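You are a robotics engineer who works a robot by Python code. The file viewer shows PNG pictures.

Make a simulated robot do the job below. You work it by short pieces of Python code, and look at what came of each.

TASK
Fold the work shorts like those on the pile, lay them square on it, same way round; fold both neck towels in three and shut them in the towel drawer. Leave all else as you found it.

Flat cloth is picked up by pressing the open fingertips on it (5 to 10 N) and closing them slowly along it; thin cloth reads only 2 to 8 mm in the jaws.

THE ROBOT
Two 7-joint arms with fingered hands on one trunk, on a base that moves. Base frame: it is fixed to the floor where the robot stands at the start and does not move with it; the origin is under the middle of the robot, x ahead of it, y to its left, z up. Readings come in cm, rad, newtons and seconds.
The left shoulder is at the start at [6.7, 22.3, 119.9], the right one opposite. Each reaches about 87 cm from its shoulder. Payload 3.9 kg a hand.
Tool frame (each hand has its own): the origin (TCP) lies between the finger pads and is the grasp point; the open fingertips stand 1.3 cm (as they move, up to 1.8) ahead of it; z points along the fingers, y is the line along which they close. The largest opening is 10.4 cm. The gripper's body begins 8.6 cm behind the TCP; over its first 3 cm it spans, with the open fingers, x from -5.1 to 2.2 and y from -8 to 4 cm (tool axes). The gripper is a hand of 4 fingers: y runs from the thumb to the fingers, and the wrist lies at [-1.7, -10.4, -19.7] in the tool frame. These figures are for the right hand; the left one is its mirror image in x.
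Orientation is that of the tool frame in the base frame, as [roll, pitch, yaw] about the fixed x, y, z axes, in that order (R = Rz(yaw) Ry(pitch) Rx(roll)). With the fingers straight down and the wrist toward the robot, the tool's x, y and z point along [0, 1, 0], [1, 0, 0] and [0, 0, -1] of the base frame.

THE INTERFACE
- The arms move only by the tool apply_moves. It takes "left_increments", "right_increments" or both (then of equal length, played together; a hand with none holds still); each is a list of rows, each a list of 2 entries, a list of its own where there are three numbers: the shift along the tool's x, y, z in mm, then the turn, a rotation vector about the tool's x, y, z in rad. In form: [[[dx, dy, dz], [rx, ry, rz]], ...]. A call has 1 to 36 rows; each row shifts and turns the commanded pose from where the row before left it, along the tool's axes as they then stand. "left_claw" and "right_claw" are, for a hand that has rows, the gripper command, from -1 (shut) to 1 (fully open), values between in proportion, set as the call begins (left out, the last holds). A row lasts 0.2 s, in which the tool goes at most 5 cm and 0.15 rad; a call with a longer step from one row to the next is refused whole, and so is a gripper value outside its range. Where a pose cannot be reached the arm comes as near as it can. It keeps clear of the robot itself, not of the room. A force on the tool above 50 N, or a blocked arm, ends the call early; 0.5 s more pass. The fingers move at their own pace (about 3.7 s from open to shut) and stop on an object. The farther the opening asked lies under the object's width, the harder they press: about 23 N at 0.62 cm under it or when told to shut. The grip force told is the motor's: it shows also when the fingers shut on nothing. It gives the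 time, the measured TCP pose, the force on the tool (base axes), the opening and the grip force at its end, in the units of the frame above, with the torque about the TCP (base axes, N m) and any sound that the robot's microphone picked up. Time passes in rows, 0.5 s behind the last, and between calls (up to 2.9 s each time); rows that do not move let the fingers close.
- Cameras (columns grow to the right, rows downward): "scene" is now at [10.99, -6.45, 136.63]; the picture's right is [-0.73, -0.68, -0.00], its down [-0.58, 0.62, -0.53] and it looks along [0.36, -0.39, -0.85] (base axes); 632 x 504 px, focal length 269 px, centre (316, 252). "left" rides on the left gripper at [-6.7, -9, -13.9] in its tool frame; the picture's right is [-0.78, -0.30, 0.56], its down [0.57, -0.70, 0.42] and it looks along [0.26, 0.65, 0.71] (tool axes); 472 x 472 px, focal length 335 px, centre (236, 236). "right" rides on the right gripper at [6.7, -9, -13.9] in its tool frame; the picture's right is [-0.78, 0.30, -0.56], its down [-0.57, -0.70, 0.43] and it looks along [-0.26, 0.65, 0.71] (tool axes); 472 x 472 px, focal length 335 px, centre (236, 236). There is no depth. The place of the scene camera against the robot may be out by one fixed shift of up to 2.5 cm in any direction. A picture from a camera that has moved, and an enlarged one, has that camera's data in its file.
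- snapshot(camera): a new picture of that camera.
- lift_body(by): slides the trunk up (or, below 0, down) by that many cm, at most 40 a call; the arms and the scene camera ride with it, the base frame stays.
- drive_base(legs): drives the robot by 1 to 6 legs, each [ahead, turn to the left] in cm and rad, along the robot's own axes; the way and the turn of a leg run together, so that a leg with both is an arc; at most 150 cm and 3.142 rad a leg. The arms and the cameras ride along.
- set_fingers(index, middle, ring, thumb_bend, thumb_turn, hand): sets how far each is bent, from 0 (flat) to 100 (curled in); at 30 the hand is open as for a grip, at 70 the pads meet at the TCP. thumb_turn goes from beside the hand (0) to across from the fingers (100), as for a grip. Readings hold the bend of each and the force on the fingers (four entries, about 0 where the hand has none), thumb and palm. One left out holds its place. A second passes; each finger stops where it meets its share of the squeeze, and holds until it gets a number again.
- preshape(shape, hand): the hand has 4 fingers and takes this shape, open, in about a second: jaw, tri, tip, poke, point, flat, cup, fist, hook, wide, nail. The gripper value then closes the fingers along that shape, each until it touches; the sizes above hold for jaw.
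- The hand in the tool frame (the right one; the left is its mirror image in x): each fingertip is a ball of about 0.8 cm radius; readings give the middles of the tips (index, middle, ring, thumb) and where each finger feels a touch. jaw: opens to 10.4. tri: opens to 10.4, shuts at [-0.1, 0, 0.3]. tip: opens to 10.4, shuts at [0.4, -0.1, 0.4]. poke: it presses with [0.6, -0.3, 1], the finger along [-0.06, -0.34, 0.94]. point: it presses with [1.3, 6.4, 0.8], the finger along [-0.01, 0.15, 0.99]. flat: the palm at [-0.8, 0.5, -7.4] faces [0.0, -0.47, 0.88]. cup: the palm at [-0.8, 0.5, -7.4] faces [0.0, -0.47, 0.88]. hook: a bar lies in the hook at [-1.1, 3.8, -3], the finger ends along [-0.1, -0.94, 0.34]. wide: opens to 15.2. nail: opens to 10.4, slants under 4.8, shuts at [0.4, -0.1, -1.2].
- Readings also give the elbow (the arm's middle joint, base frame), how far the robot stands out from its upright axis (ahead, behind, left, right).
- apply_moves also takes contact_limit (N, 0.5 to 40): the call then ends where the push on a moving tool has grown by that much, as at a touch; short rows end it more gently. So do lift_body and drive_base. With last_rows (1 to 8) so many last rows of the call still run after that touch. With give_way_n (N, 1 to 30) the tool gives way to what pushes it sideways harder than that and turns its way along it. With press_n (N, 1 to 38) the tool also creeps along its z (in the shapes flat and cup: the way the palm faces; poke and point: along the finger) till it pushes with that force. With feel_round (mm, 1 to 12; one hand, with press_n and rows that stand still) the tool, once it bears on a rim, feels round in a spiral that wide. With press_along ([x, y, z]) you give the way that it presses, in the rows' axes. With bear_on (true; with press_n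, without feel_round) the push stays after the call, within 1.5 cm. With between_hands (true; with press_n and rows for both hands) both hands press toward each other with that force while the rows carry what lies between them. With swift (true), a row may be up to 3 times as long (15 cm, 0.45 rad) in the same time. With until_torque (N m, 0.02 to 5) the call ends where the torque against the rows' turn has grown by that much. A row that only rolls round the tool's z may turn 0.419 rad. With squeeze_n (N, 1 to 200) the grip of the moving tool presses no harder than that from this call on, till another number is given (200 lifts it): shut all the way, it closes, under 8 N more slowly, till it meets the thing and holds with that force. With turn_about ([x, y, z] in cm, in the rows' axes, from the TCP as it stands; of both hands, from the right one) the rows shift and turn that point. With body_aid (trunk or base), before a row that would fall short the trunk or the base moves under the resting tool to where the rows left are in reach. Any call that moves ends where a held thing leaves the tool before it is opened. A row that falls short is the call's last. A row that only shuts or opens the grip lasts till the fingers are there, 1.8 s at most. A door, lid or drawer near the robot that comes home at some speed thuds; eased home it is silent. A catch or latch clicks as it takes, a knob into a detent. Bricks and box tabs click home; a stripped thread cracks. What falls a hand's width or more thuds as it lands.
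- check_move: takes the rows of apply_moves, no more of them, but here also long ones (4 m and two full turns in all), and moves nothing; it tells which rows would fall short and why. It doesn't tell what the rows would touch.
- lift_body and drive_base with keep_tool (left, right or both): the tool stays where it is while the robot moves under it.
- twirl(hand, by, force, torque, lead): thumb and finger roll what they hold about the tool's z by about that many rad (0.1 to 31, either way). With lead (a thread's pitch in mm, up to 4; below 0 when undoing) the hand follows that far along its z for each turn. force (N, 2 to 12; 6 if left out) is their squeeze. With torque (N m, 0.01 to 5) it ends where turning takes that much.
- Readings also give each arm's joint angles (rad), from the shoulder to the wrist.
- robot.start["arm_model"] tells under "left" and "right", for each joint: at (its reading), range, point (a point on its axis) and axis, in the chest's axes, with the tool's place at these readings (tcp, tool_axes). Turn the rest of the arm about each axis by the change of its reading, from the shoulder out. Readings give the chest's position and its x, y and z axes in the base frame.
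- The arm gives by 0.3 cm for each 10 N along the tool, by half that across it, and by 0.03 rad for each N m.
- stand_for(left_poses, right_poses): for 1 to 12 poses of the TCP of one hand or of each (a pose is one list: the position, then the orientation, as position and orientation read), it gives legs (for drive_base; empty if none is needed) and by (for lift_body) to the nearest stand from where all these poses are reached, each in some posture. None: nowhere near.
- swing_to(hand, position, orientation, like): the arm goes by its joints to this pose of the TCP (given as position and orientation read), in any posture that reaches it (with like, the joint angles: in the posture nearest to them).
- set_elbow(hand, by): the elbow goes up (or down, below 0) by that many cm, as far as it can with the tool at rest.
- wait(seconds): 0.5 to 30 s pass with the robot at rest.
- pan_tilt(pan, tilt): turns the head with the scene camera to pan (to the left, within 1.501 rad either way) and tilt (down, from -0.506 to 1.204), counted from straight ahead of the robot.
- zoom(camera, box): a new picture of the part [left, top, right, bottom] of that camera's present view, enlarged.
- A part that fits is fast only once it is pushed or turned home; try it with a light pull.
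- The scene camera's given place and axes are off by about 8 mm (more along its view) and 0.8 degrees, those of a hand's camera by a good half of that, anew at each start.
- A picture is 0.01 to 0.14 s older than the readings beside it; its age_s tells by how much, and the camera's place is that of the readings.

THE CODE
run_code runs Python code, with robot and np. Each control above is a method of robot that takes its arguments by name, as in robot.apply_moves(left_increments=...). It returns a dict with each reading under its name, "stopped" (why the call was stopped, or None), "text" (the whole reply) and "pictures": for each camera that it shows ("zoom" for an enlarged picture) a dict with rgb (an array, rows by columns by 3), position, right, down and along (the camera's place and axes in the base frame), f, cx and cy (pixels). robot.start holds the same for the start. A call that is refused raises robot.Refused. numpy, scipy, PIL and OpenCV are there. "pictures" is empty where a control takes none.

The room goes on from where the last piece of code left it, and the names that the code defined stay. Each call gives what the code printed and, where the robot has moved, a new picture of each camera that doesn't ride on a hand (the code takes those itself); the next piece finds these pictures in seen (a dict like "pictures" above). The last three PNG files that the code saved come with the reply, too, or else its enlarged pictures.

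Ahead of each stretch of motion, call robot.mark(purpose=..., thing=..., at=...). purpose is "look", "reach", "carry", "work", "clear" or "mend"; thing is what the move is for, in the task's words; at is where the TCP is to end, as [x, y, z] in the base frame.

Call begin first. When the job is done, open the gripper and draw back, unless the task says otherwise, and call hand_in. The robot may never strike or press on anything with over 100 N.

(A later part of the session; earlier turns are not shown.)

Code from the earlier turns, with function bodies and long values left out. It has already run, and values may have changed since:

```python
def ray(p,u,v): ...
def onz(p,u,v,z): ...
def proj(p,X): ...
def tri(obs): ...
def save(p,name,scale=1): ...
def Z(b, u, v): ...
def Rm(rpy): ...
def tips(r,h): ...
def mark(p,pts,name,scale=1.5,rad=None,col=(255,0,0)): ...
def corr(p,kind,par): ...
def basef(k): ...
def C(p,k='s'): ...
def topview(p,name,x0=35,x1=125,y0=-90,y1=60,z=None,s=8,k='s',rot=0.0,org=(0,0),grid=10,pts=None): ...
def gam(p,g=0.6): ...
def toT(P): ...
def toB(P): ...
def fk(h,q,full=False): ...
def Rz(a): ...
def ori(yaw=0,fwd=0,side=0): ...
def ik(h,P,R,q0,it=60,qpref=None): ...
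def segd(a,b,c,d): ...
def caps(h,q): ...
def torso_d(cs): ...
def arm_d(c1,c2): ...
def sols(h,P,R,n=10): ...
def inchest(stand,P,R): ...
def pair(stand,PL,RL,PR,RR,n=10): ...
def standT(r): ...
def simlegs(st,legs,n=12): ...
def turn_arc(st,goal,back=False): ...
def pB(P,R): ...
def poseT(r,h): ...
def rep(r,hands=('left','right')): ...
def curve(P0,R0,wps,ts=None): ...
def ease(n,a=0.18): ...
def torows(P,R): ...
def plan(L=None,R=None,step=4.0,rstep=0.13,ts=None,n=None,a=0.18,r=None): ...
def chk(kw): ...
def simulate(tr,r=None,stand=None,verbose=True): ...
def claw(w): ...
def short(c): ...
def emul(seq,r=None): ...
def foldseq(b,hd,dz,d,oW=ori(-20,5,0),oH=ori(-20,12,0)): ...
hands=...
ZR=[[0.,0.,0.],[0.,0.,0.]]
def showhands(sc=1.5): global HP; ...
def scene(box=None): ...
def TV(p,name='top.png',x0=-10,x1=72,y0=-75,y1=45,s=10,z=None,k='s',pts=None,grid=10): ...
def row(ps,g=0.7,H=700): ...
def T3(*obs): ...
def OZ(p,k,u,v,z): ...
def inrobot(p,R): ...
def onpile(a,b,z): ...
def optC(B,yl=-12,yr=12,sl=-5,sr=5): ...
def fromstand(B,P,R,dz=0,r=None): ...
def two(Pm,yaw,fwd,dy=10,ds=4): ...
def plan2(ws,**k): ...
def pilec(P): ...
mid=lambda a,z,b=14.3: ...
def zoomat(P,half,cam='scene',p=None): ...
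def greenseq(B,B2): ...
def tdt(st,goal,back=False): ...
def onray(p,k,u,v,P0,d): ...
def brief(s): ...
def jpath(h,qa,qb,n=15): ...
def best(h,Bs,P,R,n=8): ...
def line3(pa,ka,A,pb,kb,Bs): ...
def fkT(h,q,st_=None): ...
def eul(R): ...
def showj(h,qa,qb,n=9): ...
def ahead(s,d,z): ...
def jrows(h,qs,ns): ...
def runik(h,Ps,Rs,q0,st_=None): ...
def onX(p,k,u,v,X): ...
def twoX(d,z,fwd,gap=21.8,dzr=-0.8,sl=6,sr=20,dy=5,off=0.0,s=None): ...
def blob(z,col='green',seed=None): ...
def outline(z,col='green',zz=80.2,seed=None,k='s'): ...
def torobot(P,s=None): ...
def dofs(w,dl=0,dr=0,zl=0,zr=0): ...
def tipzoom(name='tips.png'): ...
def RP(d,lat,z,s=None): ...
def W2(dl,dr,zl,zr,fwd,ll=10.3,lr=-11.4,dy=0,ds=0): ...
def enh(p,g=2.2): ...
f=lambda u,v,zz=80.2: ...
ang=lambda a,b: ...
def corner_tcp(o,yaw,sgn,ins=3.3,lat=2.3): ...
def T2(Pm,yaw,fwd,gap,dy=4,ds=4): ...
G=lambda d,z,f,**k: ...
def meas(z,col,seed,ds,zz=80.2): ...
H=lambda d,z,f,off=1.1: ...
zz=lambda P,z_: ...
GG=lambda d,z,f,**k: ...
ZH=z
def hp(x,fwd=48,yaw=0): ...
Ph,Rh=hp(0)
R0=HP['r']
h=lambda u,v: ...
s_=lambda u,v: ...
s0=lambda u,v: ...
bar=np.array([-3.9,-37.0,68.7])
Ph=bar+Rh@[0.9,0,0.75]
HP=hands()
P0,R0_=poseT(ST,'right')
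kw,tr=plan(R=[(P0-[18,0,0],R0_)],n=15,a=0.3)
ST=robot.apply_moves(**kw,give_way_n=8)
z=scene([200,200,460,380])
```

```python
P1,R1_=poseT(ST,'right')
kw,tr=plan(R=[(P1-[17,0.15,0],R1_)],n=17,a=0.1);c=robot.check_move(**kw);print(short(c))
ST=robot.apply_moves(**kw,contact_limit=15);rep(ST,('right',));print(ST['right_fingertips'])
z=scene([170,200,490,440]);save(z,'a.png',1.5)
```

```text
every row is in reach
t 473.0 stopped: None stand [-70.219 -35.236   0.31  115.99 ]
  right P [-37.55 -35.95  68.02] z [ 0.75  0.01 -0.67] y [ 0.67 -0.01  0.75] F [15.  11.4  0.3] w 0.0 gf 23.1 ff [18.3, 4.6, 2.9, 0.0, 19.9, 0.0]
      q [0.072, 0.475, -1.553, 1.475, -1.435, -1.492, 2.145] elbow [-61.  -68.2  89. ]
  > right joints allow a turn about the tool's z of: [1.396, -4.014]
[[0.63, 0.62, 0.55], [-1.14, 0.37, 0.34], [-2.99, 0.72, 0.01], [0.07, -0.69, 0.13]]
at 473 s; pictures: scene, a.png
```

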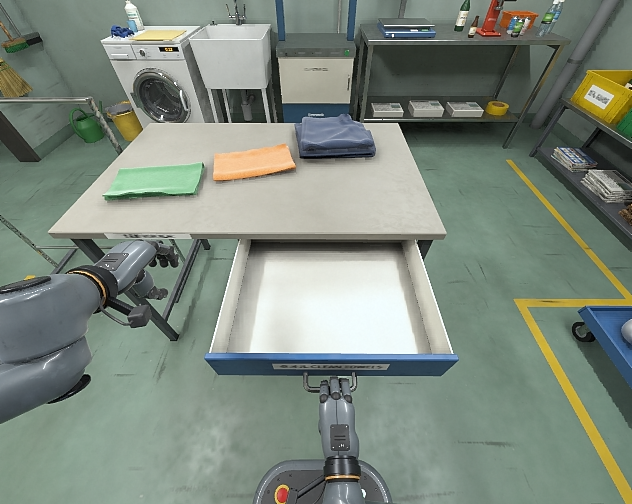

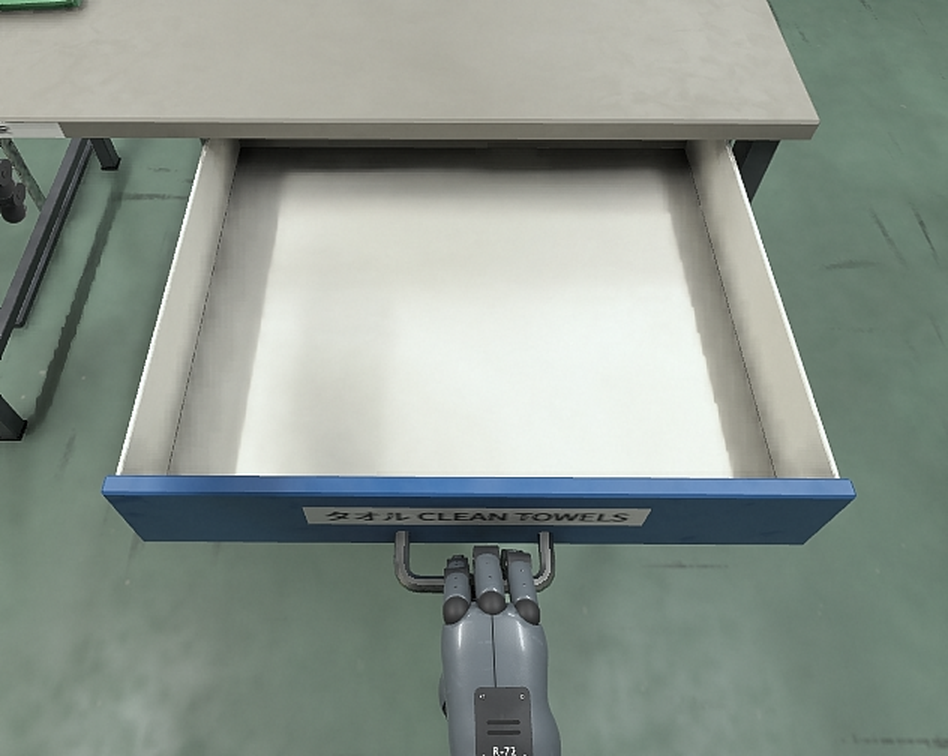

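```python
ZD=z
for nm,u,v in [('top front L',103,491),('top front R',856,495),('bot L',143,541),('bot R',804,544)]: print(nm,onX(z,'s',u/1.5,v/1.5,-34.7))
def onY(p,k,u,v,Y):
    a=toT(onz(C(p,k),u,v,70));c=toT(C(p,k)['position']);t=(Y-c[1])/(a[1]-c[1]);return (c+(a-c)*t).round(1)
for zt in (74.5,75.5,76.3):
    a=OZ(z,'s',122/1.5,470/1.5,zt);b=OZ(z,'s',833/1.5,470/1.5,zt);a2=OZ(z,'s',206/1.5,145/1.5,zt);b2=OZ(z,'s',729/1.5,145/1.5,zt)
    print(zt,a,b,a2,b2,'floor',onY(z,'s',167/1.5,470/1.5,a[1]),onY(z,'s',775/1.5,470/1.5,b[1]),onY(z,'s',240/1.5,148/1.5,a2[1]),onY(z,'s',687/1.5,150/1.5,b2[1]))
print('inner top edge of front',OZ(z,'s',480/1.5,478/1.5,76.4))
```

```text
top front L [-34.7 -11.1  77.7]
top front R [-34.7 -63.1  76.5]
bot L [-34.7 -10.9  66.9]
bot R [-34.7 -63.2  65.6]
74.5 [-32.  -10.8  74.5] [-32.2 -63.1  74.5] [  1.  -10.8  74.5] [  0.7 -63.6  74.5] floor [-28.3 -10.8  64.7] [-28.3 -63.1  64.5] [ 10.6 -10.8  63.9] [  9.5 -63.6  64.4]
75.5 [-32.4 -11.2  75.5] [-32.6 -62.6  75.5] [  0.  -11.2  75.5] [ -0.2 -63.1  75.5] floor [-28.7 -11.2  65.9] [-28.8 -62.6  65.7] [  9.5 -11.2  65.1] [  8.5 -63.1  65.5]
76.3 [-32.7 -11.5  76.3] [-32.9 -62.2  76.3] [ -0.7 -11.6  76.3] [ -1.  -62.6  76.3] floor [-29.1 -11.5  66.8] [-29.1 -62.2  66.6] [  8.3 -11.6  66.3] [  7.4 -62.6  66.7]
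inner top edge of front [-33.4 -37.   76.4]
at 473 s; pictures: none, as the robot has not moved
```

```python
P1,R1_=poseT(ST,'right');hd=standT(ST)[2]
Rw=[(P1-R1_[:,2]*1.0+[0,0.0,0],R1_),(P1-R1_[:,2]*5.0,R1_),(P1+[-3,-3,14],ori(0,35,0)),(P1+[8,-8,23],ori(2,15,0)),(RP(60,-11,94),ori(hd+3,0,2))]
pl,Rl=poseT(ST,'left')
Lw=[(pl+[0.2,0,0],Rl),(pl+[1.5,-1,0.3],Rl),(pl+[5,-6,1],ori(0,14,0)),(pl+[9,-12,2],ori(-1,8,0)),(RP(60,11,94),ori(hd-3,0,-2))]
kw,tr=plan(L=Lw,R=Rw,ts=[0,0.14,0.32,0.55,0.78,1],n=20,a=0.1)
for h_ in ('left','right'): kw[h_+'_increments']=[ZR]*3+kw[h_+'_increments']
print(max(np.linalg.norm(r[0]) for r in kw['right_increments']),max(np.linalg.norm(r[1]) for r in kw['right_increments']))
c=chk(kw);log,q=simulate(tr)
for zt in (116,122):
    s=[-51,17,0,zt]
    print(zt,brief(emul([(s,*T2(P,0,f,21)) for P,f in [([9,17,94],0),([22,17,82.5],0),([3,17,82.5],0),([-3,17,85],25),([-1.5,17,80.7],58),([-4,17,95],25)]])))
```

```text
53.08563934644966 0.08027212066826303
check: right hand would fall short: row 15, 16, 17, 18, 19, 20, 21, 22, 23 (row 15: the arm would meet the robot's body; short by 1.1 cm and 0.035 rad; another posture of the arm reaches the last pose; with body_aid the robot looks for a place from which the rows are in reach)
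left fingertips at the last pose, as now bent (base frame): [[40.0, -23.6, 93.8], [40.4, -21.7, 93.7], [40.7, -19.6, 94.0], [34.4, -21.7, 93.8]]
right fingertips at the last pose, as now bent (base frame): [[34.4, -43.3, 93.8], [34.0, -45.1, 94.0], [34.2, -47.0, 94.2], [33.0, -43.8, 94.2]]
ik err 22.24 arm-arm 11.2 torso L,R 17.8 -6.0 {'left': array([ 0.83 ,  0.909, -0.864,  2.022,  0.679, -1.386,  1.102]), 'right': array([ 0.43 ,  0.06 ,  0.238,  1.834, -2.822,  1.605,  2.924])}
116 every row is in reach
122 every row is in reach
at 473 s; pictures: scene
```

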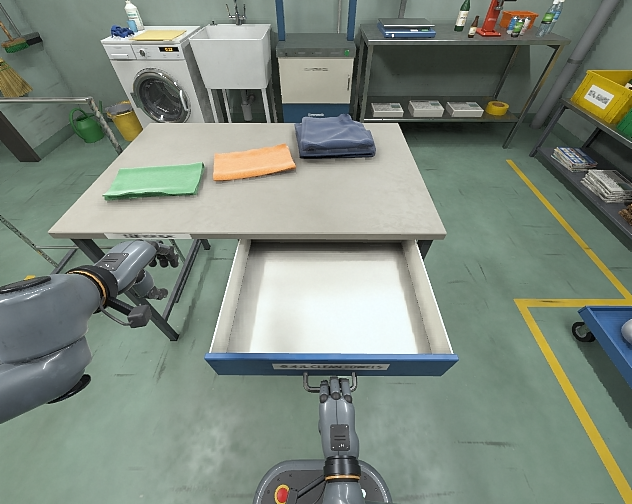

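```python
Rw=[(P1-R1_[:,2]*0.8,R1_),(P1-R1_[:,2]*4.2,R1_),(P1+[-1,-1,13],ori(0,42,0)),(P1+[11,-4,20],ori(1,26,0)),(RP(60,-11,94),ori(hd+3,0,2))]
kw,tr=plan(L=Lw,R=Rw,ts=[0,0.12,0.27,0.5,0.73,1],n=24,a=0.1)
for h_ in ('left','right'): kw[h_+'_increments']=[ZR]*3+kw[h_+'_increments']
print(max(np.linalg.norm(r[0]) for r in kw['right_increments']),max(np.linalg.norm(r[1]) for r in kw['right_increments']))
c=chk(kw);log,q=simulate(tr);print(tr['right'][0][:,[0,2]].round(1).tolist())
```

```text
31.656313569173882 0.07476359642896413
check: every row is in reach
left fingertips at the last pose, as now bent (base frame): [[40.0, -23.6, 93.8], [40.4, -21.7, 93.7], [40.7, -19.6, 94.1], [34.4, -21.6, 93.9]]
right fingertips at the last pose, as now bent (base frame): [[34.4, -43.3, 93.8], [34.0, -45.1, 93.9], [34.2, -47.0, 94.2], [33.0, -43.8, 94.2]]
ik err 0.03 arm-arm 3.8 torso L,R 17.8 -5.5 {'left': array([ 0.827,  0.906, -0.861,  2.022,  0.677, -1.389,  1.1  ]), 'right': array([ 0.635,  0.624, -0.601,  1.978,  0.474, -1.56 ,  0.865])}
[[-37.6, 68.0], [-37.6, 68.0], [-37.7, 68.2], [-38.0, 68.4], [-38.5, 68.8], [-39.5, 69.3], [-40.4, 70.1], [-40.7, 71.0], [-40.5, 72.6], [-40.2, 74.6], [-39.8, 76.9], [-39.2, 79.1], [-38.6, 81.0], [-37.3, 82.6], [-35.3, 84.0], [-32.6, 85.3], [-29.8, 86.6], [-27.1, 87.8], [-24.6, 88.9], [-22.0, 90.0], [-19.4, 91.0], [-16.7, 92.0], [-13.9, 92.9], [-11.5, 93.6], [-10.2, 94.0]]
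at 473 s; pictures: scene
```

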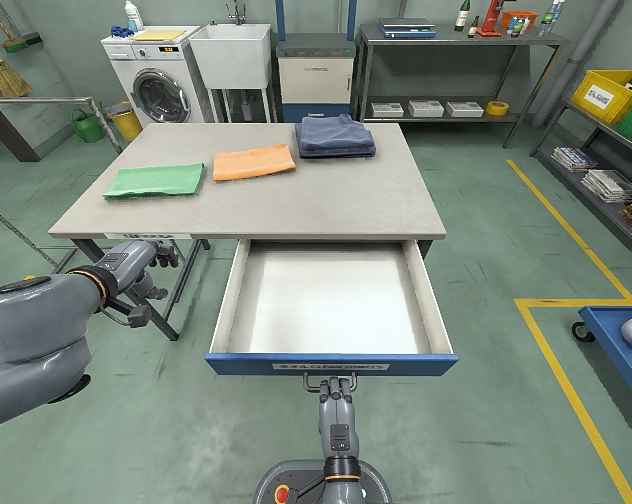

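```python
robot.mark(purpose='clear',thing='towel drawer handle',at=[float(x) for x in toB(RP(60,-11,94))])
ST=robot.apply_moves(**kw,right_claw=claw(3.2),left_claw=claw(3.2));rep(ST)
z=scene([170,200,490,440]);print('front now',OZ(z,'s',480/1.5,478/1.5,76.4));save(z,'b.png',1.0)
legs=tdt(standT(ST),[-52,17.5,0]);print(np.round(legs,2))
```

```text
t 481.0 stopped: None stand [-70.444 -35.359   0.299 116.1  ]
  left P [-10.35 -23.94  94.16] z [-0.   -0.03 -1.  ] y [ 1.   -0.04  0.  ] F [-0.4 -0.5 -0.5] w 3.16 gf 0.0 ff [0.0, 0.1, 0.0, 0.1, 0.0, 0.1]
      q [0.815, 0.892, -0.843, 2.016, 0.667, -1.4, 1.091] elbow [-42.4   5.2 105.8]
  right P [-10.83 -46.    94.23] z [-0.    0.03 -1.  ] y [1.   0.06 0.  ] F [-0.2 -0.1 -0.3] w 3.36 gf 0.2 ff [0.1, 0.1, 0.0, 0.0, 0.1, 0.1]
      q [0.625, 0.613, -0.592, 1.993, 0.464, -1.576, 0.853] elbow [-43.7 -70.8  98.3]
  > left joints allow a turn about the tool's z of: [3.84, -1.92]
  > right joints allow a turn about the tool's z of: [0.698, -3.84]
front now [-33.5 -37.1  76.4]
[[ 0.    1.23]
 [55.98  0.  ]
 [ 0.   -1.24]]
at 481 s; pictures: scene, b.png
```

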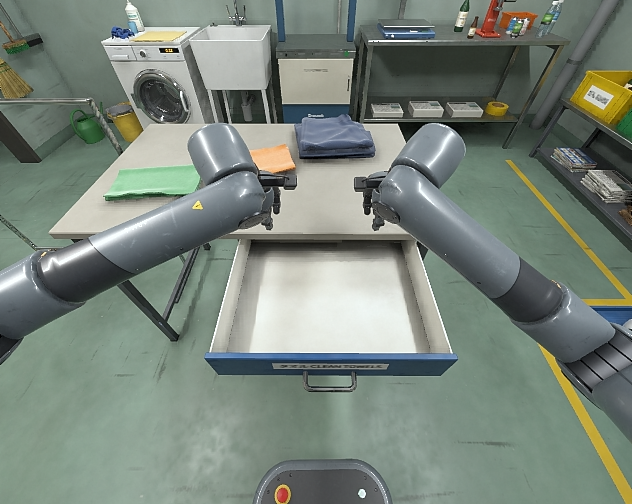

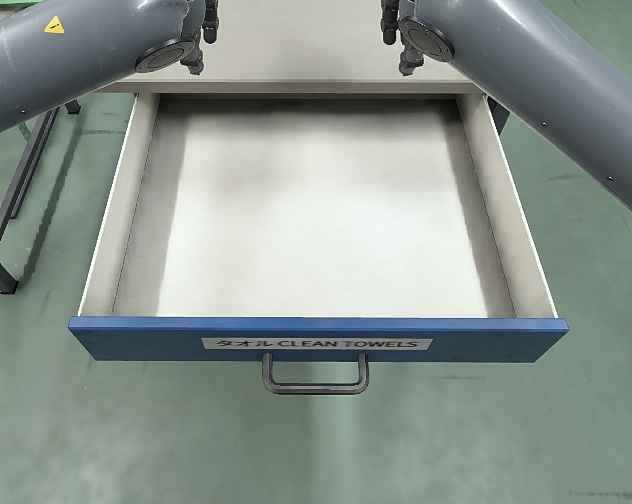

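```python
robot.mark(purpose='reach',thing='folded green neck towel',at=[float(x) for x in toB([22,27,82.5])])
ST=robot.drive_base(legs=legs);rep(ST);showhands()
z=scene([220,160,420,320]);save(z,'a.png',1.5)
```

```text
t 490.5 stopped: None stand [-52.774  16.909  -0.385 116.08 ]
  left P [ 7.44 27.59 94.19] z [-0.   -0.04 -1.  ] y [ 1.   -0.05  0.  ] F [-0.3 -0.7 -0.3] w 3.16 gf 0.1 ff [0.0, 0.0, 0.1, 0.1, 0.1, 0.0]
      q [0.815, 0.892, -0.841, 2.018, 0.667, -1.4, 1.089] elbow [-24.3  57.2 105.8]
  right P [ 6.75  5.6  94.26] z [ 0.    0.03 -1.  ] y [1.   0.05 0.  ] F [-0.2  0.2 -0.5] w 3.36 gf 0.1 ff [0.0, 0.1, 0.1, 0.1, 0.0, 0.0]
      q [0.625, 0.611, -0.592, 1.993, 0.461, -1.576, 0.855] elbow [-26.5 -18.7  98.3]
at 491 s; pictures: scene, hands.png, a.png
```

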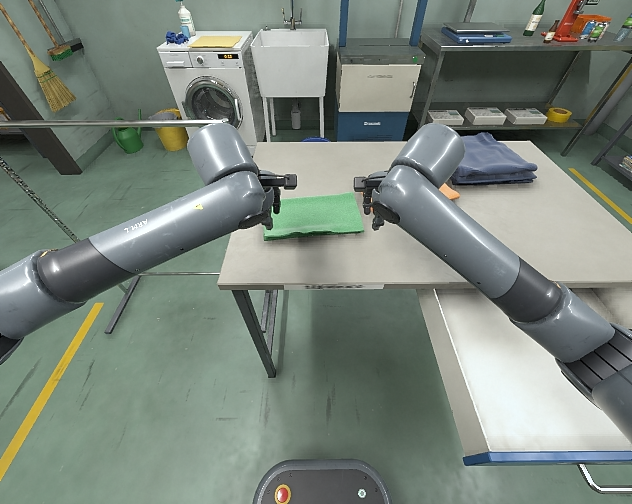

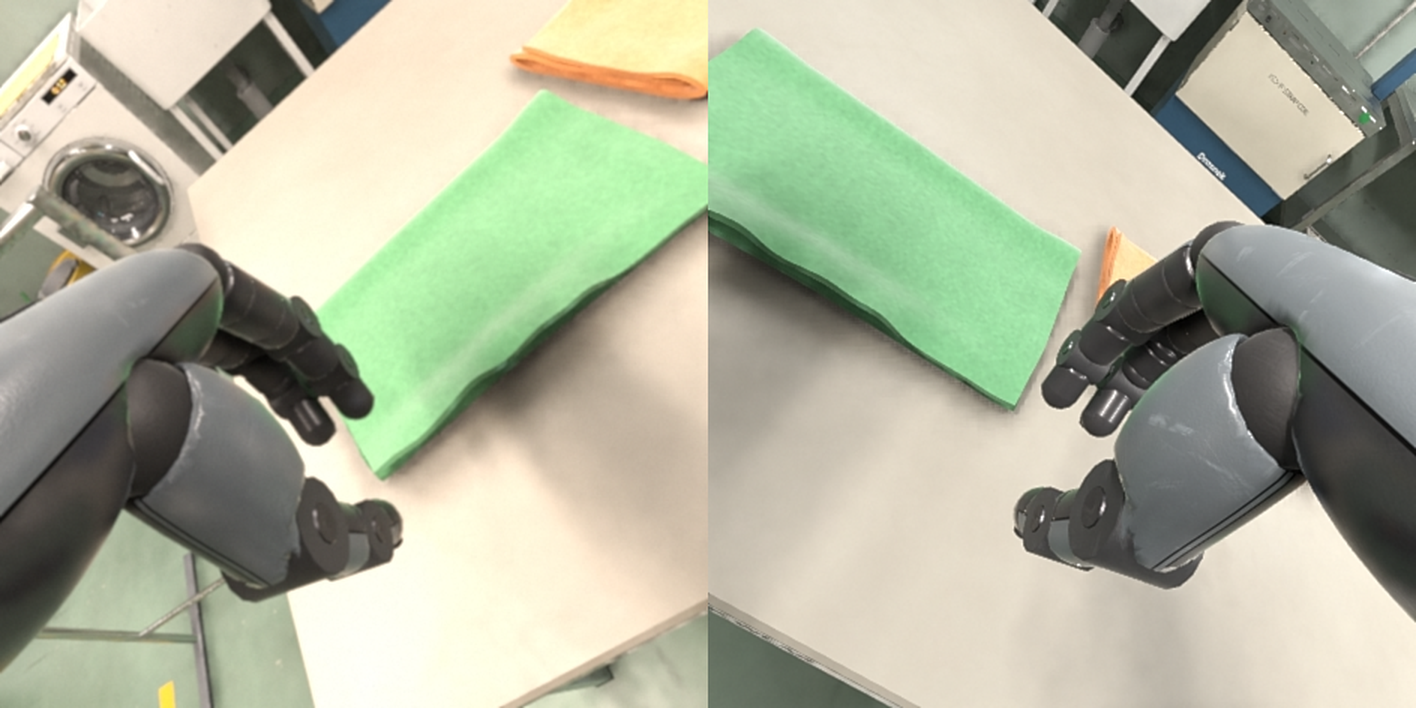

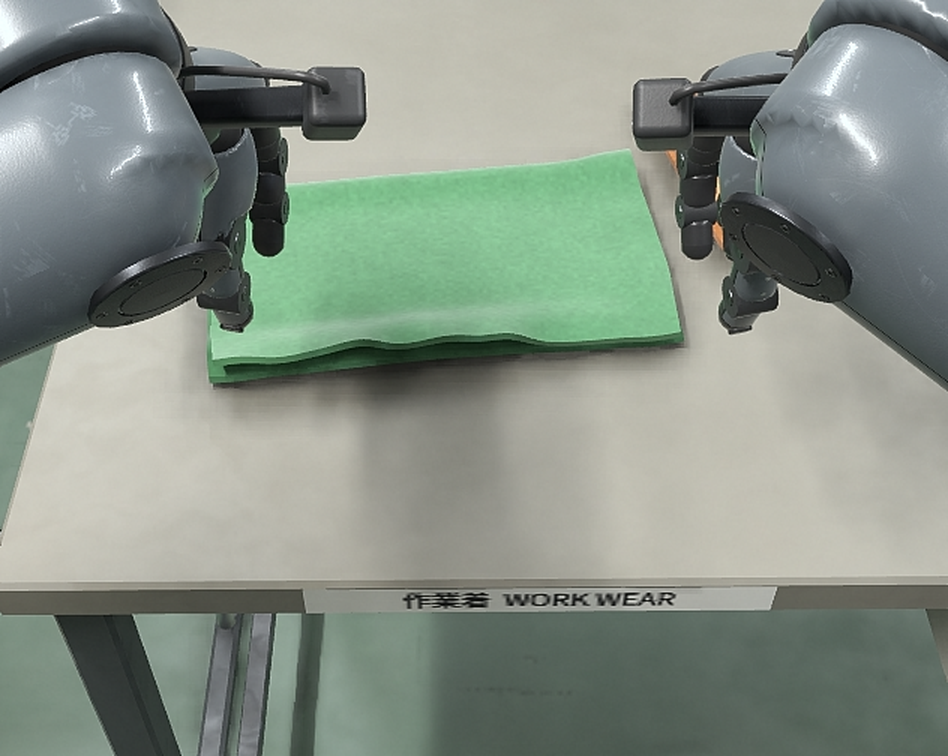

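```python
gl=OZ(z,'s',211/1.5,383/1.5,80.3);gr=OZ(z,'s',683/1.5,345/1.5,80.3);print(gl,gr,OZ(HP['l'],'l',381/1.5,479/1.5,80.3),OZ(HP['r'],'r',(1016-708)/1.5,410/1.5,80.3))
print('top edge',T3((z,'s',212/1.5,359/1.5),(HP['l'],'l',379/1.5,470/1.5)),T3((z,'s',681/1.5,334/1.5),(HP['r'],'r',(1017-708)/1.5,403/1.5)))
print('table edge',OZ(z,'s',150/1.5,590/1.5,79.4),OZ(z,'s',850/1.5,583/1.5,79.4),OZ(HP['l'],'l',620/1.5,650/1.5,79.4),OZ(HP['r'],'r',(800-708)/1.5,645/1.5,79.4))
ygr=np.degrees(np.arctan2(*(gl-gr)[[1,0]]))-90;mid=(gl+gr)/2;print(ygr,mid)
un=np.array([np.cos(np.radians(ygr)),np.sin(np.radians(ygr)),0])
wp=T2(zz(mid+un*8.4,83.2),ygr,0,20.0,dy=3,ds=2)
kw,tr=plan2([T2(zz(mid+un*5,88),ygr*0.7,0,20.5,dy=3,ds=2),wp],step=2.6);c=chk(kw);log,q=simulate(tr)
```

```text
[13.4 31.6 80.3] [16.   4.2 80.3] [13.8 31.8 80.3] [16.5  4.3 80.3]
top edge (array([13.4, 31.2, 82.1]), array([0.15, 0.15])) (array([17.1,  4.3, 80.1]), array([0.11, 0.11]))
table edge [-0.2 33.3 79.4] [-0.4 -2.2 79.4] [ 0.2 24.7 79.4] [-0.2  7.9 79.4]
5.420595283762367 [14.7 17.9 80.3]
check: every row is in reach
left fingertips at the last pose, as now bent (base frame): [[79.4, 24.0, 82.8], [79.6, 26.0, 82.8], [79.8, 28.1, 83.1], [74.6, 25.4, 82.9]]
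right fingertips at the last pose, as now bent (base frame): [[78.5, 6.1, 82.9], [78.5, 4.1, 82.8], [78.5, 2.0, 83.2], [73.7, 5.2, 83.1]]
ik err 0.03 arm-arm 1.8 torso L,R 20.4 17.6 {'left': array([ 0.982,  0.545, -0.998,  1.179,  0.621, -1.023,  0.951]), 'right': array([ 0.998,  0.305, -0.758,  0.926,  0.585, -0.976,  0.555])}
at 491 s; pictures: scene
```

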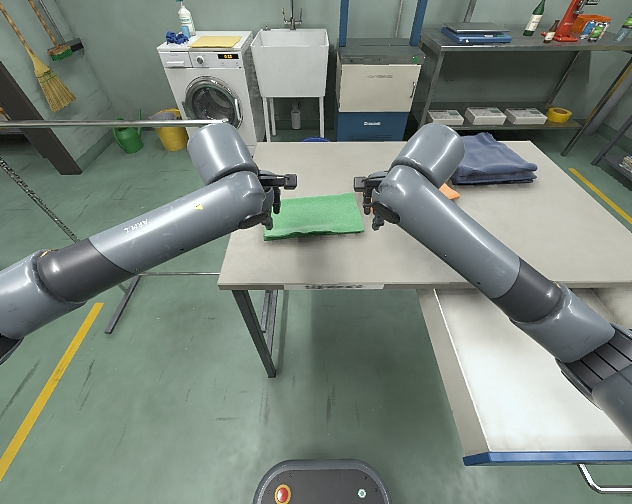

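```python
ST=robot.apply_moves(**kw)
ST=robot.apply_moves(left_increments=[ZR]*6,right_increments=[ZR]*6,press_n=4);rep(ST)
pl,Rl=poseT(ST,'left');pr,Rr=poseT(ST,'right')
we=T2([3.9,17.2,0],0,0,20.0,dy=3,ds=2)
robot.mark(purpose='carry',thing='folded green neck towel: draw it to the table edge',at=[float(x) for x in toB(zz(we[0][0],pl[2]))])
kw,tr=plan(L=[(zz(we[0][0],pl[2]),we[0][1])],R=[(zz(we[1][0],pr[2]),we[1][1])],step=1.7,a=0.25);c=robot.check_move(**kw);print(len(kw['left_increments']),short(c))
if 'every row' in c['text']: ST=robot.apply_moves(**kw,press_n=4)
rep(ST);showhands()
z=scene([230,210,410,354]);save(z,'a.png',1.5)
```

```text
t 494.7 stopped: None stand [-52.82   16.882  -0.338 116.1  ]
  left P [22.08 28.69 82.24] z [ 0.01 -0.03 -1.  ] y [1.   0.04 0.  ] F [-0.2 -0.3  0.9] w 3.2 gf 0.1 ff [0.0, 0.0, 0.0, 0.0, 0.0, 0.1]
      q [0.97, 0.532, -1.002, 1.161, 0.602, -1.002, 0.955] elbow [-19.3  47.2 104. ]
  right P [24.06  8.79 82.43] z [-0.    0.03 -1.  ] y [0.99 0.14 0.  ] F [ 0.1 -0.3  2.9] w 3.18 gf 0.0 ff [0.0, 0.0, 0.1, 0.1, 0.1, 0.1]
      q [0.993, 0.284, -0.749, 0.897, 0.565, -0.96, 0.55] elbow [-18.9  -7.1 103. ]
  > left joints allow a turn about the tool's z of: [1.047, -0.873]
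  > right joints allow a turn about the tool's z of: [0.698, -0.524]
14 every row is in reach
t 497.9 stopped: None stand [-52.851  16.887  -0.345 116.1  ]
  left P [ 3.94 27.09 81.83] z [-0.   -0.04 -1.  ] y [ 1.   -0.05 -0.  ] F [ 1.1 -0.8  3.8] w 2.14 gf 1.2 ff [0.0, 0.0, 0.0, 0.1, 0.0, 0.0]
      q [0.579, 0.819, -0.956, 1.974, 0.37, -1.241, 1.159] elbow [-28.6  56.8  99.9]
  right P [ 3.94  7.17 82.39] z [ 0.    0.04 -1.  ] y [1.   0.05 0.  ] F [1.6 0.4 4.2] w 3.32 gf 0.1 ff [0.0, 0.1, 0.0, 0.0, 0.0, 0.0]
      q [0.389, 0.532, -0.7, 1.93, 0.216, -1.354, 0.871] elbow [-32.3 -17.6  93.2]
  > left joints allow a turn about the tool's z of: [3.84, -1.222]
  > right joints allow a turn about the tool's z of: [0.873, -3.84]
at 499 s; pictures: scene, hands.png, a.png
```

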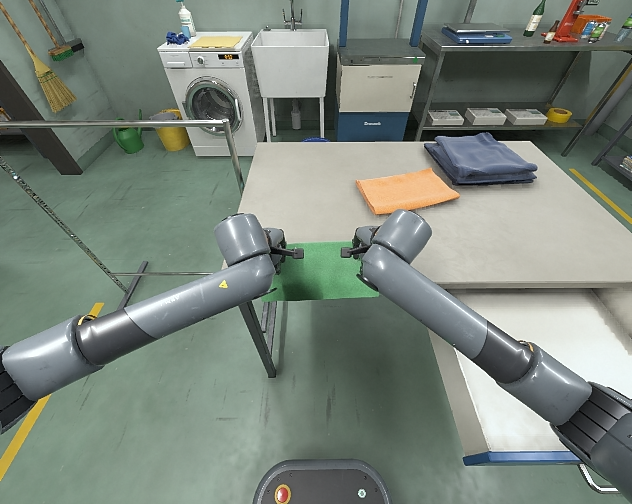

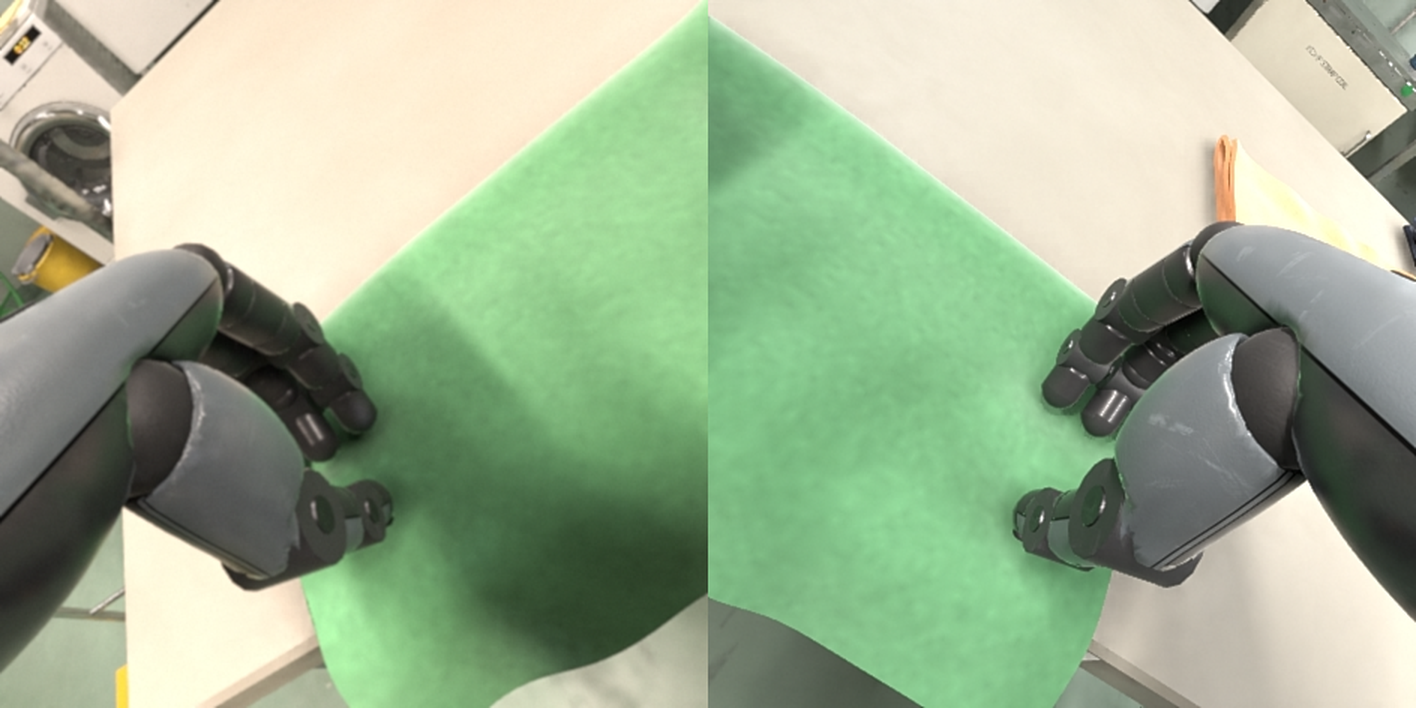

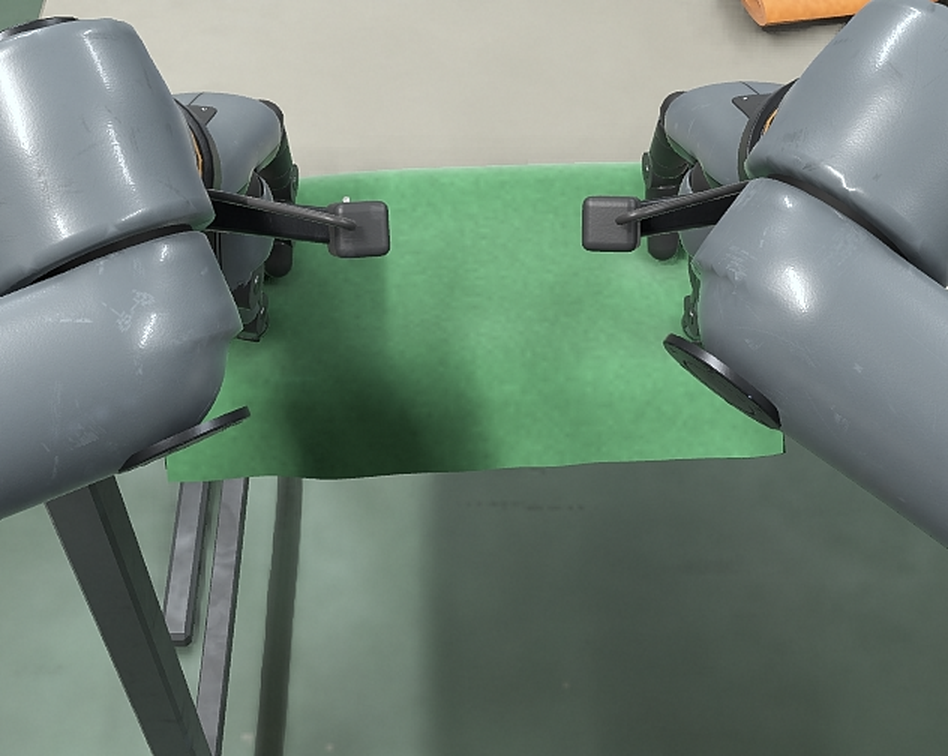

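```python
def segs_T(h,q,s=None):
    s=standT(ST) if s is None else s
    Rc=Rz(np.radians(s[2]));o=np.array([s[0],s[1],s[3]]);return [(Rc@a+o,Rc@b+o,r) for a,b,r in caps(h,q)]
def boxd(P,lo,hi): return np.linalg.norm(np.maximum(0,np.maximum(np.array(lo)-P,P-np.array(hi))),axis=-1)
XF=-34.7
def furn(h,q,s=None,nseg=4):
    B={'table':([-0.2,-70,76.5],[69,41,79.7]),'front':([XF,-63.2,66],[XF+1.4,-11,76.5]),'wallL':([XF,-11.7,66],[0,-11,76.3]),'wallR':([XF,-63,66],[0,-62.2,76.3])}
    out={}
    for k,(lo,hi) in B.items():
        out[k]=round(float(min((boxd(np.linspace(a,b,12),lo,hi)-r).min() for a,b,r in segs_T(h,q,s)[:nseg])),1)
    return out
print([(np.round(a,1),np.round(b,1),r) for a,b,r in segs_T('right',np.array(ST['right_joint angles']))])
def clear(tr,s=None,nseg=4):
    for h in tr:
        Q,E=runik(h,*tr[h],np.array(ST[h+'_joint angles']),s);F=[furn(h,q,s,nseg) for q in Q]
        print(h,{k:min(f[k] for f in F) for k in F[0]},'ikerr',E.max().round(2),Q[-1].round(2))
ws=[T2([3.6,17.2,84.8],0,3,20.3,dy=3,ds=2),T2([-3,17.3,86.3],0,30,21.2,dy=2,ds=1),T2([-9.5,17.4,82.5],0,66,21.6,dy=0,ds=0)]
kw,tr=plan2(ws,ts=[0,0.2,0.58,1],step=3,rstep=0.11);c=chk(kw);print(len(kw['left_increments']));clear(tr)
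```

```text
[(array([-45.2,  -5.4, 116.3]), array([-32.3, -17.6,  93.2]), 6.5), (array([-32.3, -17.6,  93.2]), array([-24.1,  -9.9,  93.6]), 6), (array([-24.1,  -9.9,  93.6]), array([ -6.4,   4.1, 101.9]), 5), (array([ -6.4,   4.1, 101.9]), array([-3.1,  4.5, 97.5]), 5.5), (array([-3.1,  4.5, 97.5]), array([ 2.5,  5.5, 91.3]), 4.5), (array([ 2.5,  5.5, 91.3]), array([ 7. ,  6.1, 84.3]), 3), (array([-7. , 13.1, 98.1]), array([-7. , 13.1, 98.1]), 3)]
check: every row is in reach
left fingertips at the last pose, as now bent (base frame): [[46.6, 28.4, 83.8], [46.8, 30.3, 83.6], [46.8, 32.3, 83.4], [45.3, 29.4, 80.5]]
right fingertips at the last pose, as now bent (base frame): [[44.0, 8.6, 84.2], [43.7, 6.6, 84.3], [43.0, 4.6, 84.5], [41.8, 8.0, 79.9]]
16
left {'table': 12.1, 'front': 35.6, 'wallL': 35.6, 'wallR': 86.7} ikerr 0.01 [ 0.05  0.85 -1.2   1.84 -1.61 -1.33  2.17]
right {'table': 12.5, 'front': 4.2, 'wallL': 4.3, 'wallR': 38.2} ikerr 0.02 [-0.19  0.68 -0.92  1.82 -1.84 -1.08  2.2 ]
at 499 s; pictures: scene
```

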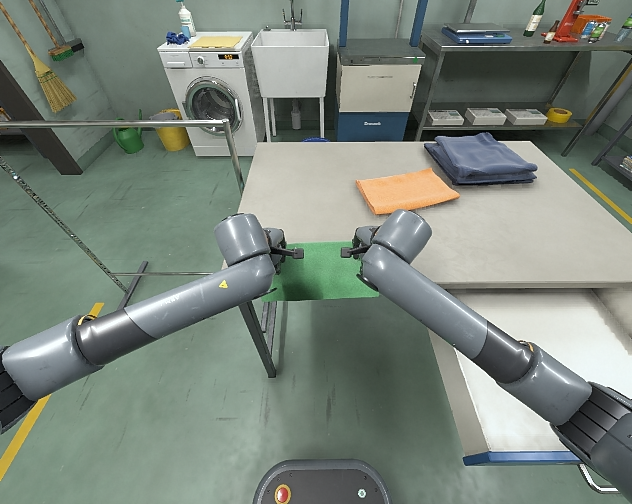

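```python
robot.mark(purpose='reach',thing='folded green neck towel, near edge',at=[float(x) for x in toB([-2,28,80.5])])
k0,t0=plan2(ws[:1],n=3);ST=robot.apply_moves(**k0)
kw,tr=plan2(ws[1:],ts=[0,0.47,1],step=3,rstep=0.11)
ST=robot.apply_moves(**kw,left_claw=claw(6.6),right_claw=claw(6.6));rep(ST);showhands()
z=scene([230,210,410,354]);save(z,'a.png',1.5)
```

```text
t 502.5 stopped: None stand [-52.788  16.866  -0.339 116.14 ]
  left P [-9.59 28.14 82.43] z [ 0.91 -0.   -0.41] y [ 0.41 -0.    0.91] F [-0.3 -1.  -0.2] w 6.68 gf 0.2 ff [0.1, 0.0, 0.0, 0.0, 0.0, 0.0]
      q [0.058, 0.852, -1.213, 1.838, -1.609, -1.337, 2.178] elbow [-42.9  59.   95.1]
  right P [-9.39  6.62 82.41] z [ 0.92 -0.   -0.4 ] y [0.4  0.   0.92] F [0.3 0.7 0.8] w 6.48 gf 0.1 ff [0.0, 0.0, 0.0, 0.0, 0.1, 0.0]
      q [-0.162, 0.693, -0.949, 1.808, -1.827, -1.117, 2.194] elbow [-49.1 -22.   92.4]
  > left joints allow a turn about the tool's z of: [5.236, -1.92]
  > right joints allow a turn about the tool's z of: [1.222, -1.396]
at 502 s; pictures: scene, hands.png, a.png
```

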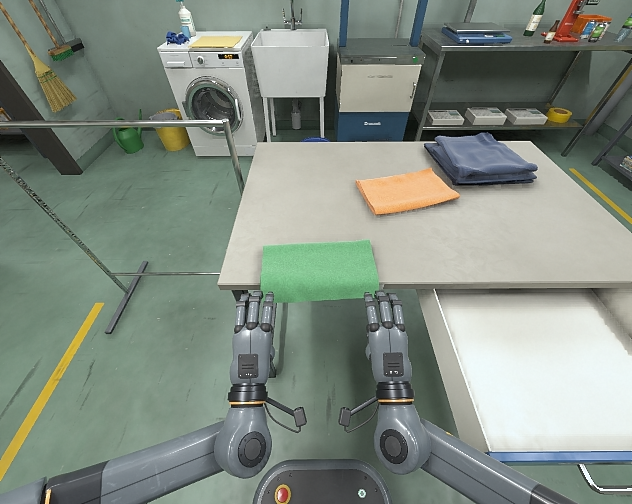

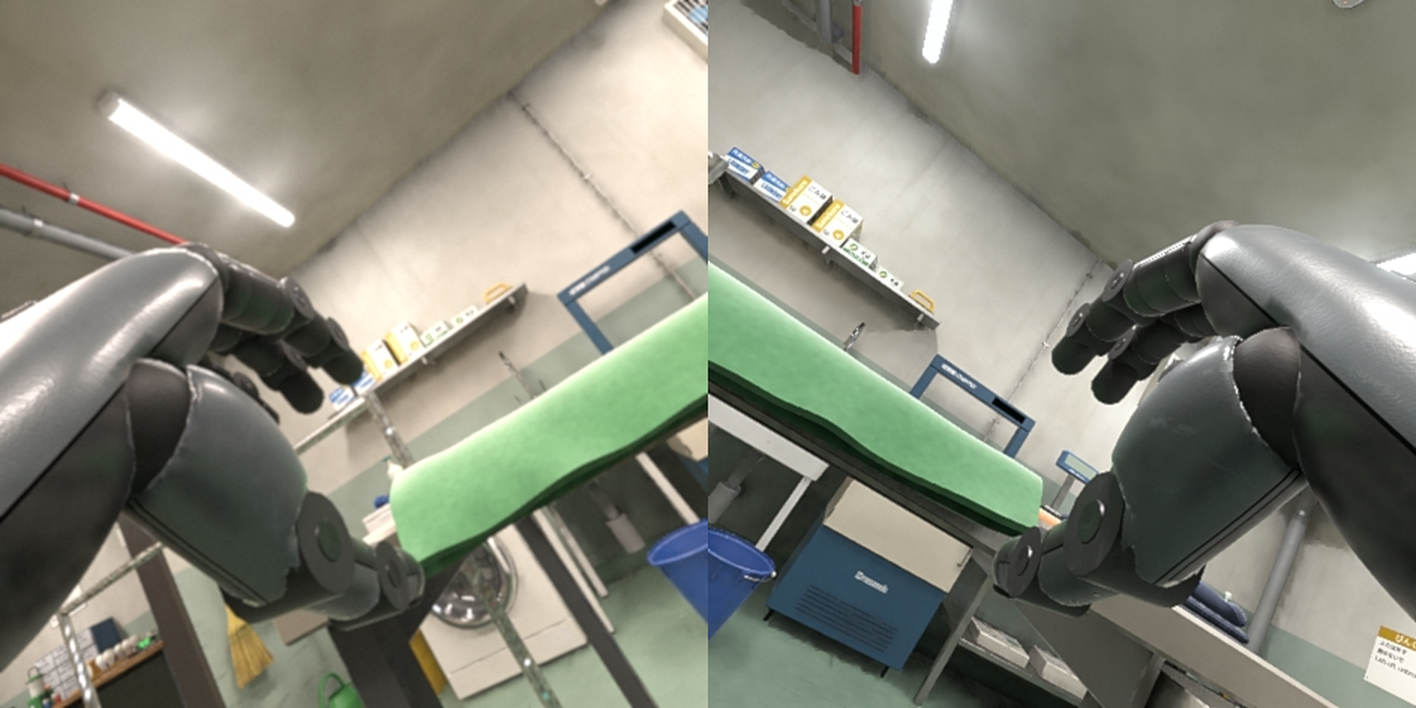

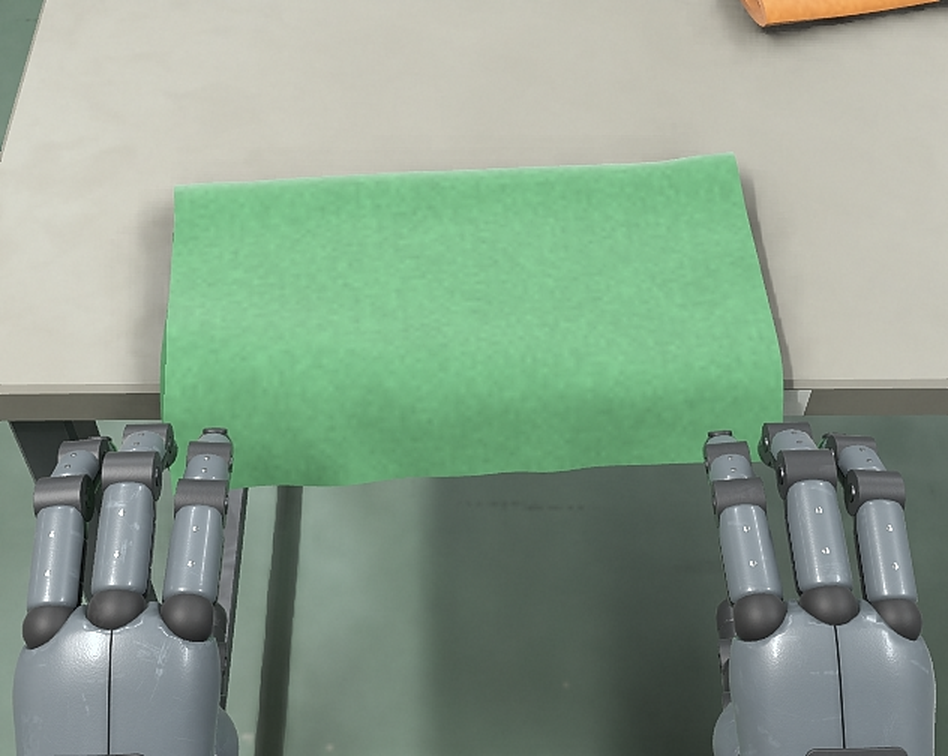

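```python
zl=robot.zoom(camera='left',box=[240,230,420,410])['pictures']['zoom'];zr=robot.zoom(camera='right',box=[70,230,250,410])['pictures']['zoom']
gm=lambda a:255*(a/255.)**0.65
save(np.hstack([gm(zl['rgb']),gm(zr['rgb'])]),'hands.png',1.5)
Sn=np.array([(162,490),(235,487),(330,486),(480,477),(600,467),(755,463),(783,462)])/1.5
print('L top',[(o[0].tolist(),float(o[1])) for o in line3(HP['l'],'l',np.array([(418,562),(460,543),(520,505),(620,450),(700,398)])/1.5,z,'s',Sn)])
print('R top',[(o[0].tolist(),float(o[1])) for o in line3(HP['r'],'r',(np.array([(1030,530),(960,500),(870,458),(800,412),(715,365)])-[708,0])/1.5,z,'s',Sn)])
for u,v in [(425,572),(470,552),(600,470)]: print('L low',onX(HP['l'],'l',u/1.5,v/1.5,-3.0))
for u,v in [(1010,540),(950,508),(860,462)]: print('R low',onX(HP['r'],'r',(u-708)/1.5,v/1.5,-3.0))
print(OZ(z,'s',162/1.5,400/1.5,80.5),OZ(z,'s',783/1.5,390/1.5,80.5),OZ(z,'s',175/1.5,186/1.5,81.5),OZ(z,'s',735/1.5,155/1.5,81.5))
print(toT(tips(ST,'left')).round(1),toT(tips(ST,'right')).round(1))
```

```text
L top [([-4.4, 29.9, 78.0], 0.01), ([-4.2, 27.9, 77.8], 0.03), ([-4.4, 24.7, 78.0], 0.03), ([-4.2, 20.4, 78.0], 0.03), ([-4.1, 17.0, 78.2], 0.01)]
R top [([-4.4, 4.2, 79.5], 0.01), ([-4.2, 7.4, 79.0], 0.02), ([-4.0, 11.4, 78.6], 0.03), ([-4.3, 14.5, 78.8], 0.01), ([-4.5, 17.7, 78.7], 0.04)]
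L low [-3.  30.3 77.3]
L low [-3.  28.  77.1]
L low [-3.  21.4 77.5]
R low [-3.   4.2 78.6]
R low [-3.   7.3 78.5]
R low [-3.  11.6 78.3]
[-1.4 30.8 80.5] [-1.3  3.1 80.5] [10.7 31.5 81.5] [12.4  3.4 81.5]
[[ -7.6  27.2  86. ]
 [ -7.5  29.2  86. ]
 [ -7.8  31.5  86.1]
 [-11.   28.2  78.5]] [[ -7.4   7.7  85.9]
 [ -7.4   5.5  86. ]
 [ -7.8   3.3  86.2]
 [-10.8   6.6  78.5]]
at 502 s; pictures: hands.png
```

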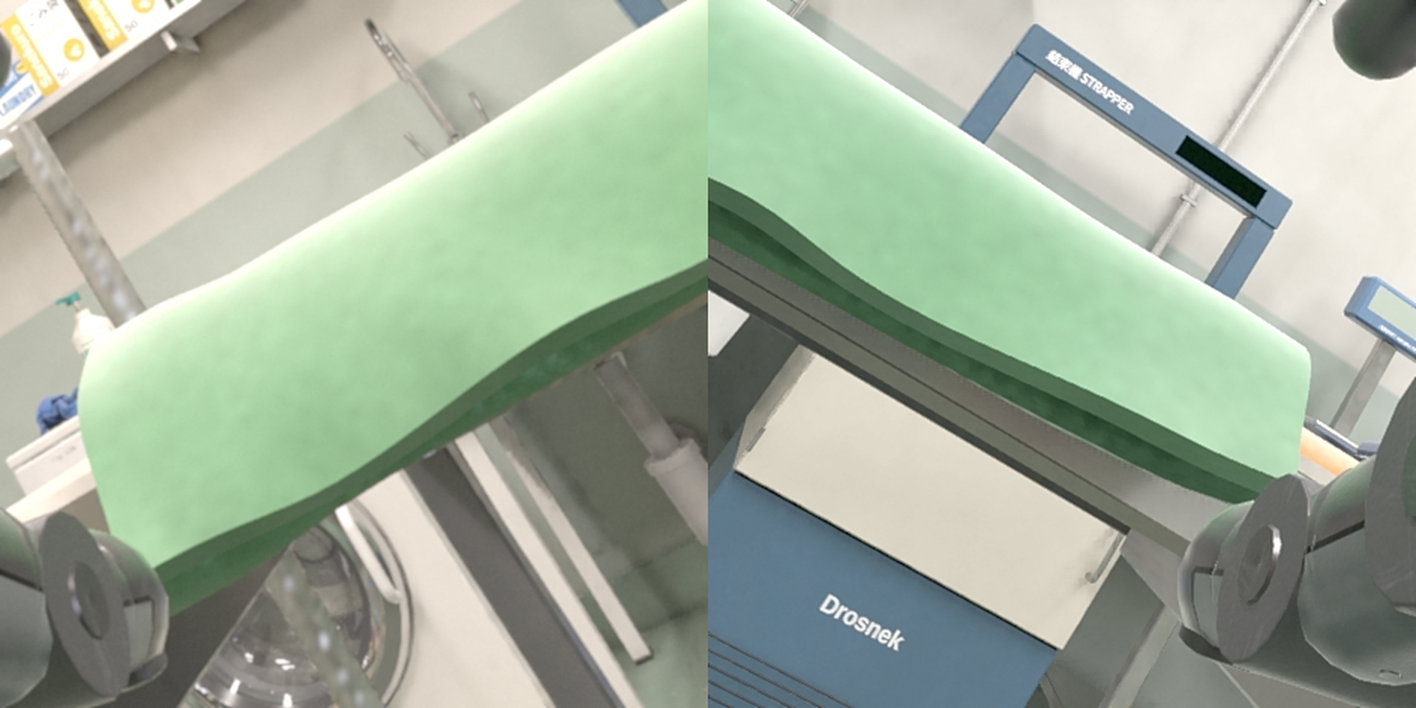

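```python
Rg=ori(0,70,0)
def tcp_for_thumb(th,h,R_):
    t=np.array(ST[h+'_fingertips'][3]);return np.array(th,float)-R_@t
PLg=tcp_for_thumb([-1.7,27.8,75.9],'left',Rg);PRg=tcp_for_thumb([-1.7,6.4,76.6],'right',Rg);print(PLg,PRg)
kw,tr=plan(L=[(PLg+[-5.5,0,0],Rg),(PLg,Rg)],R=[(PRg+[-5.5,0,0],Rg),(PRg,Rg)],step=1.5);c=chk(kw);clear(tr);print(tr['left'][0][:,[0,2]].round(1).tolist())
```

```text
[-0.533 27.78  79.924] [-0.538  6.45  80.583]
check: every row is in reach
left fingertips at the last pose, as now bent (base frame): [[56.3, 26.3, 83.6], [56.6, 28.4, 83.6], [56.6, 30.6, 83.7], [53.5, 27.8, 75.9]]
right fingertips at the last pose, as now bent (base frame): [[53.3, 7.2, 84.2], [53.0, 5.1, 84.2], [52.4, 3.0, 84.4], [50.3, 6.6, 76.5]]
left {'table': 11.6, 'front': 35.2, 'wallL': 35.0, 'wallR': 86.2} ikerr 0.03 [ 0.22  0.7  -1.17  1.51 -1.61 -1.28  2.33]
right {'table': 11.6, 'front': 0.7, 'wallL': 0.9, 'wallR': 39.1} ikerr 0.04 [ 0.04  0.58 -0.91  1.53 -1.83 -1.08  2.34]
[[-9.6, 82.4], [-9.1, 81.9], [-8.1, 80.9], [-7.1, 80.2], [-6.1, 79.9], [-5.0, 79.9], [-3.8, 79.9], [-2.6, 79.9], [-1.3, 79.9], [-0.5, 79.9]]
at 502 s; pictures: scene
```

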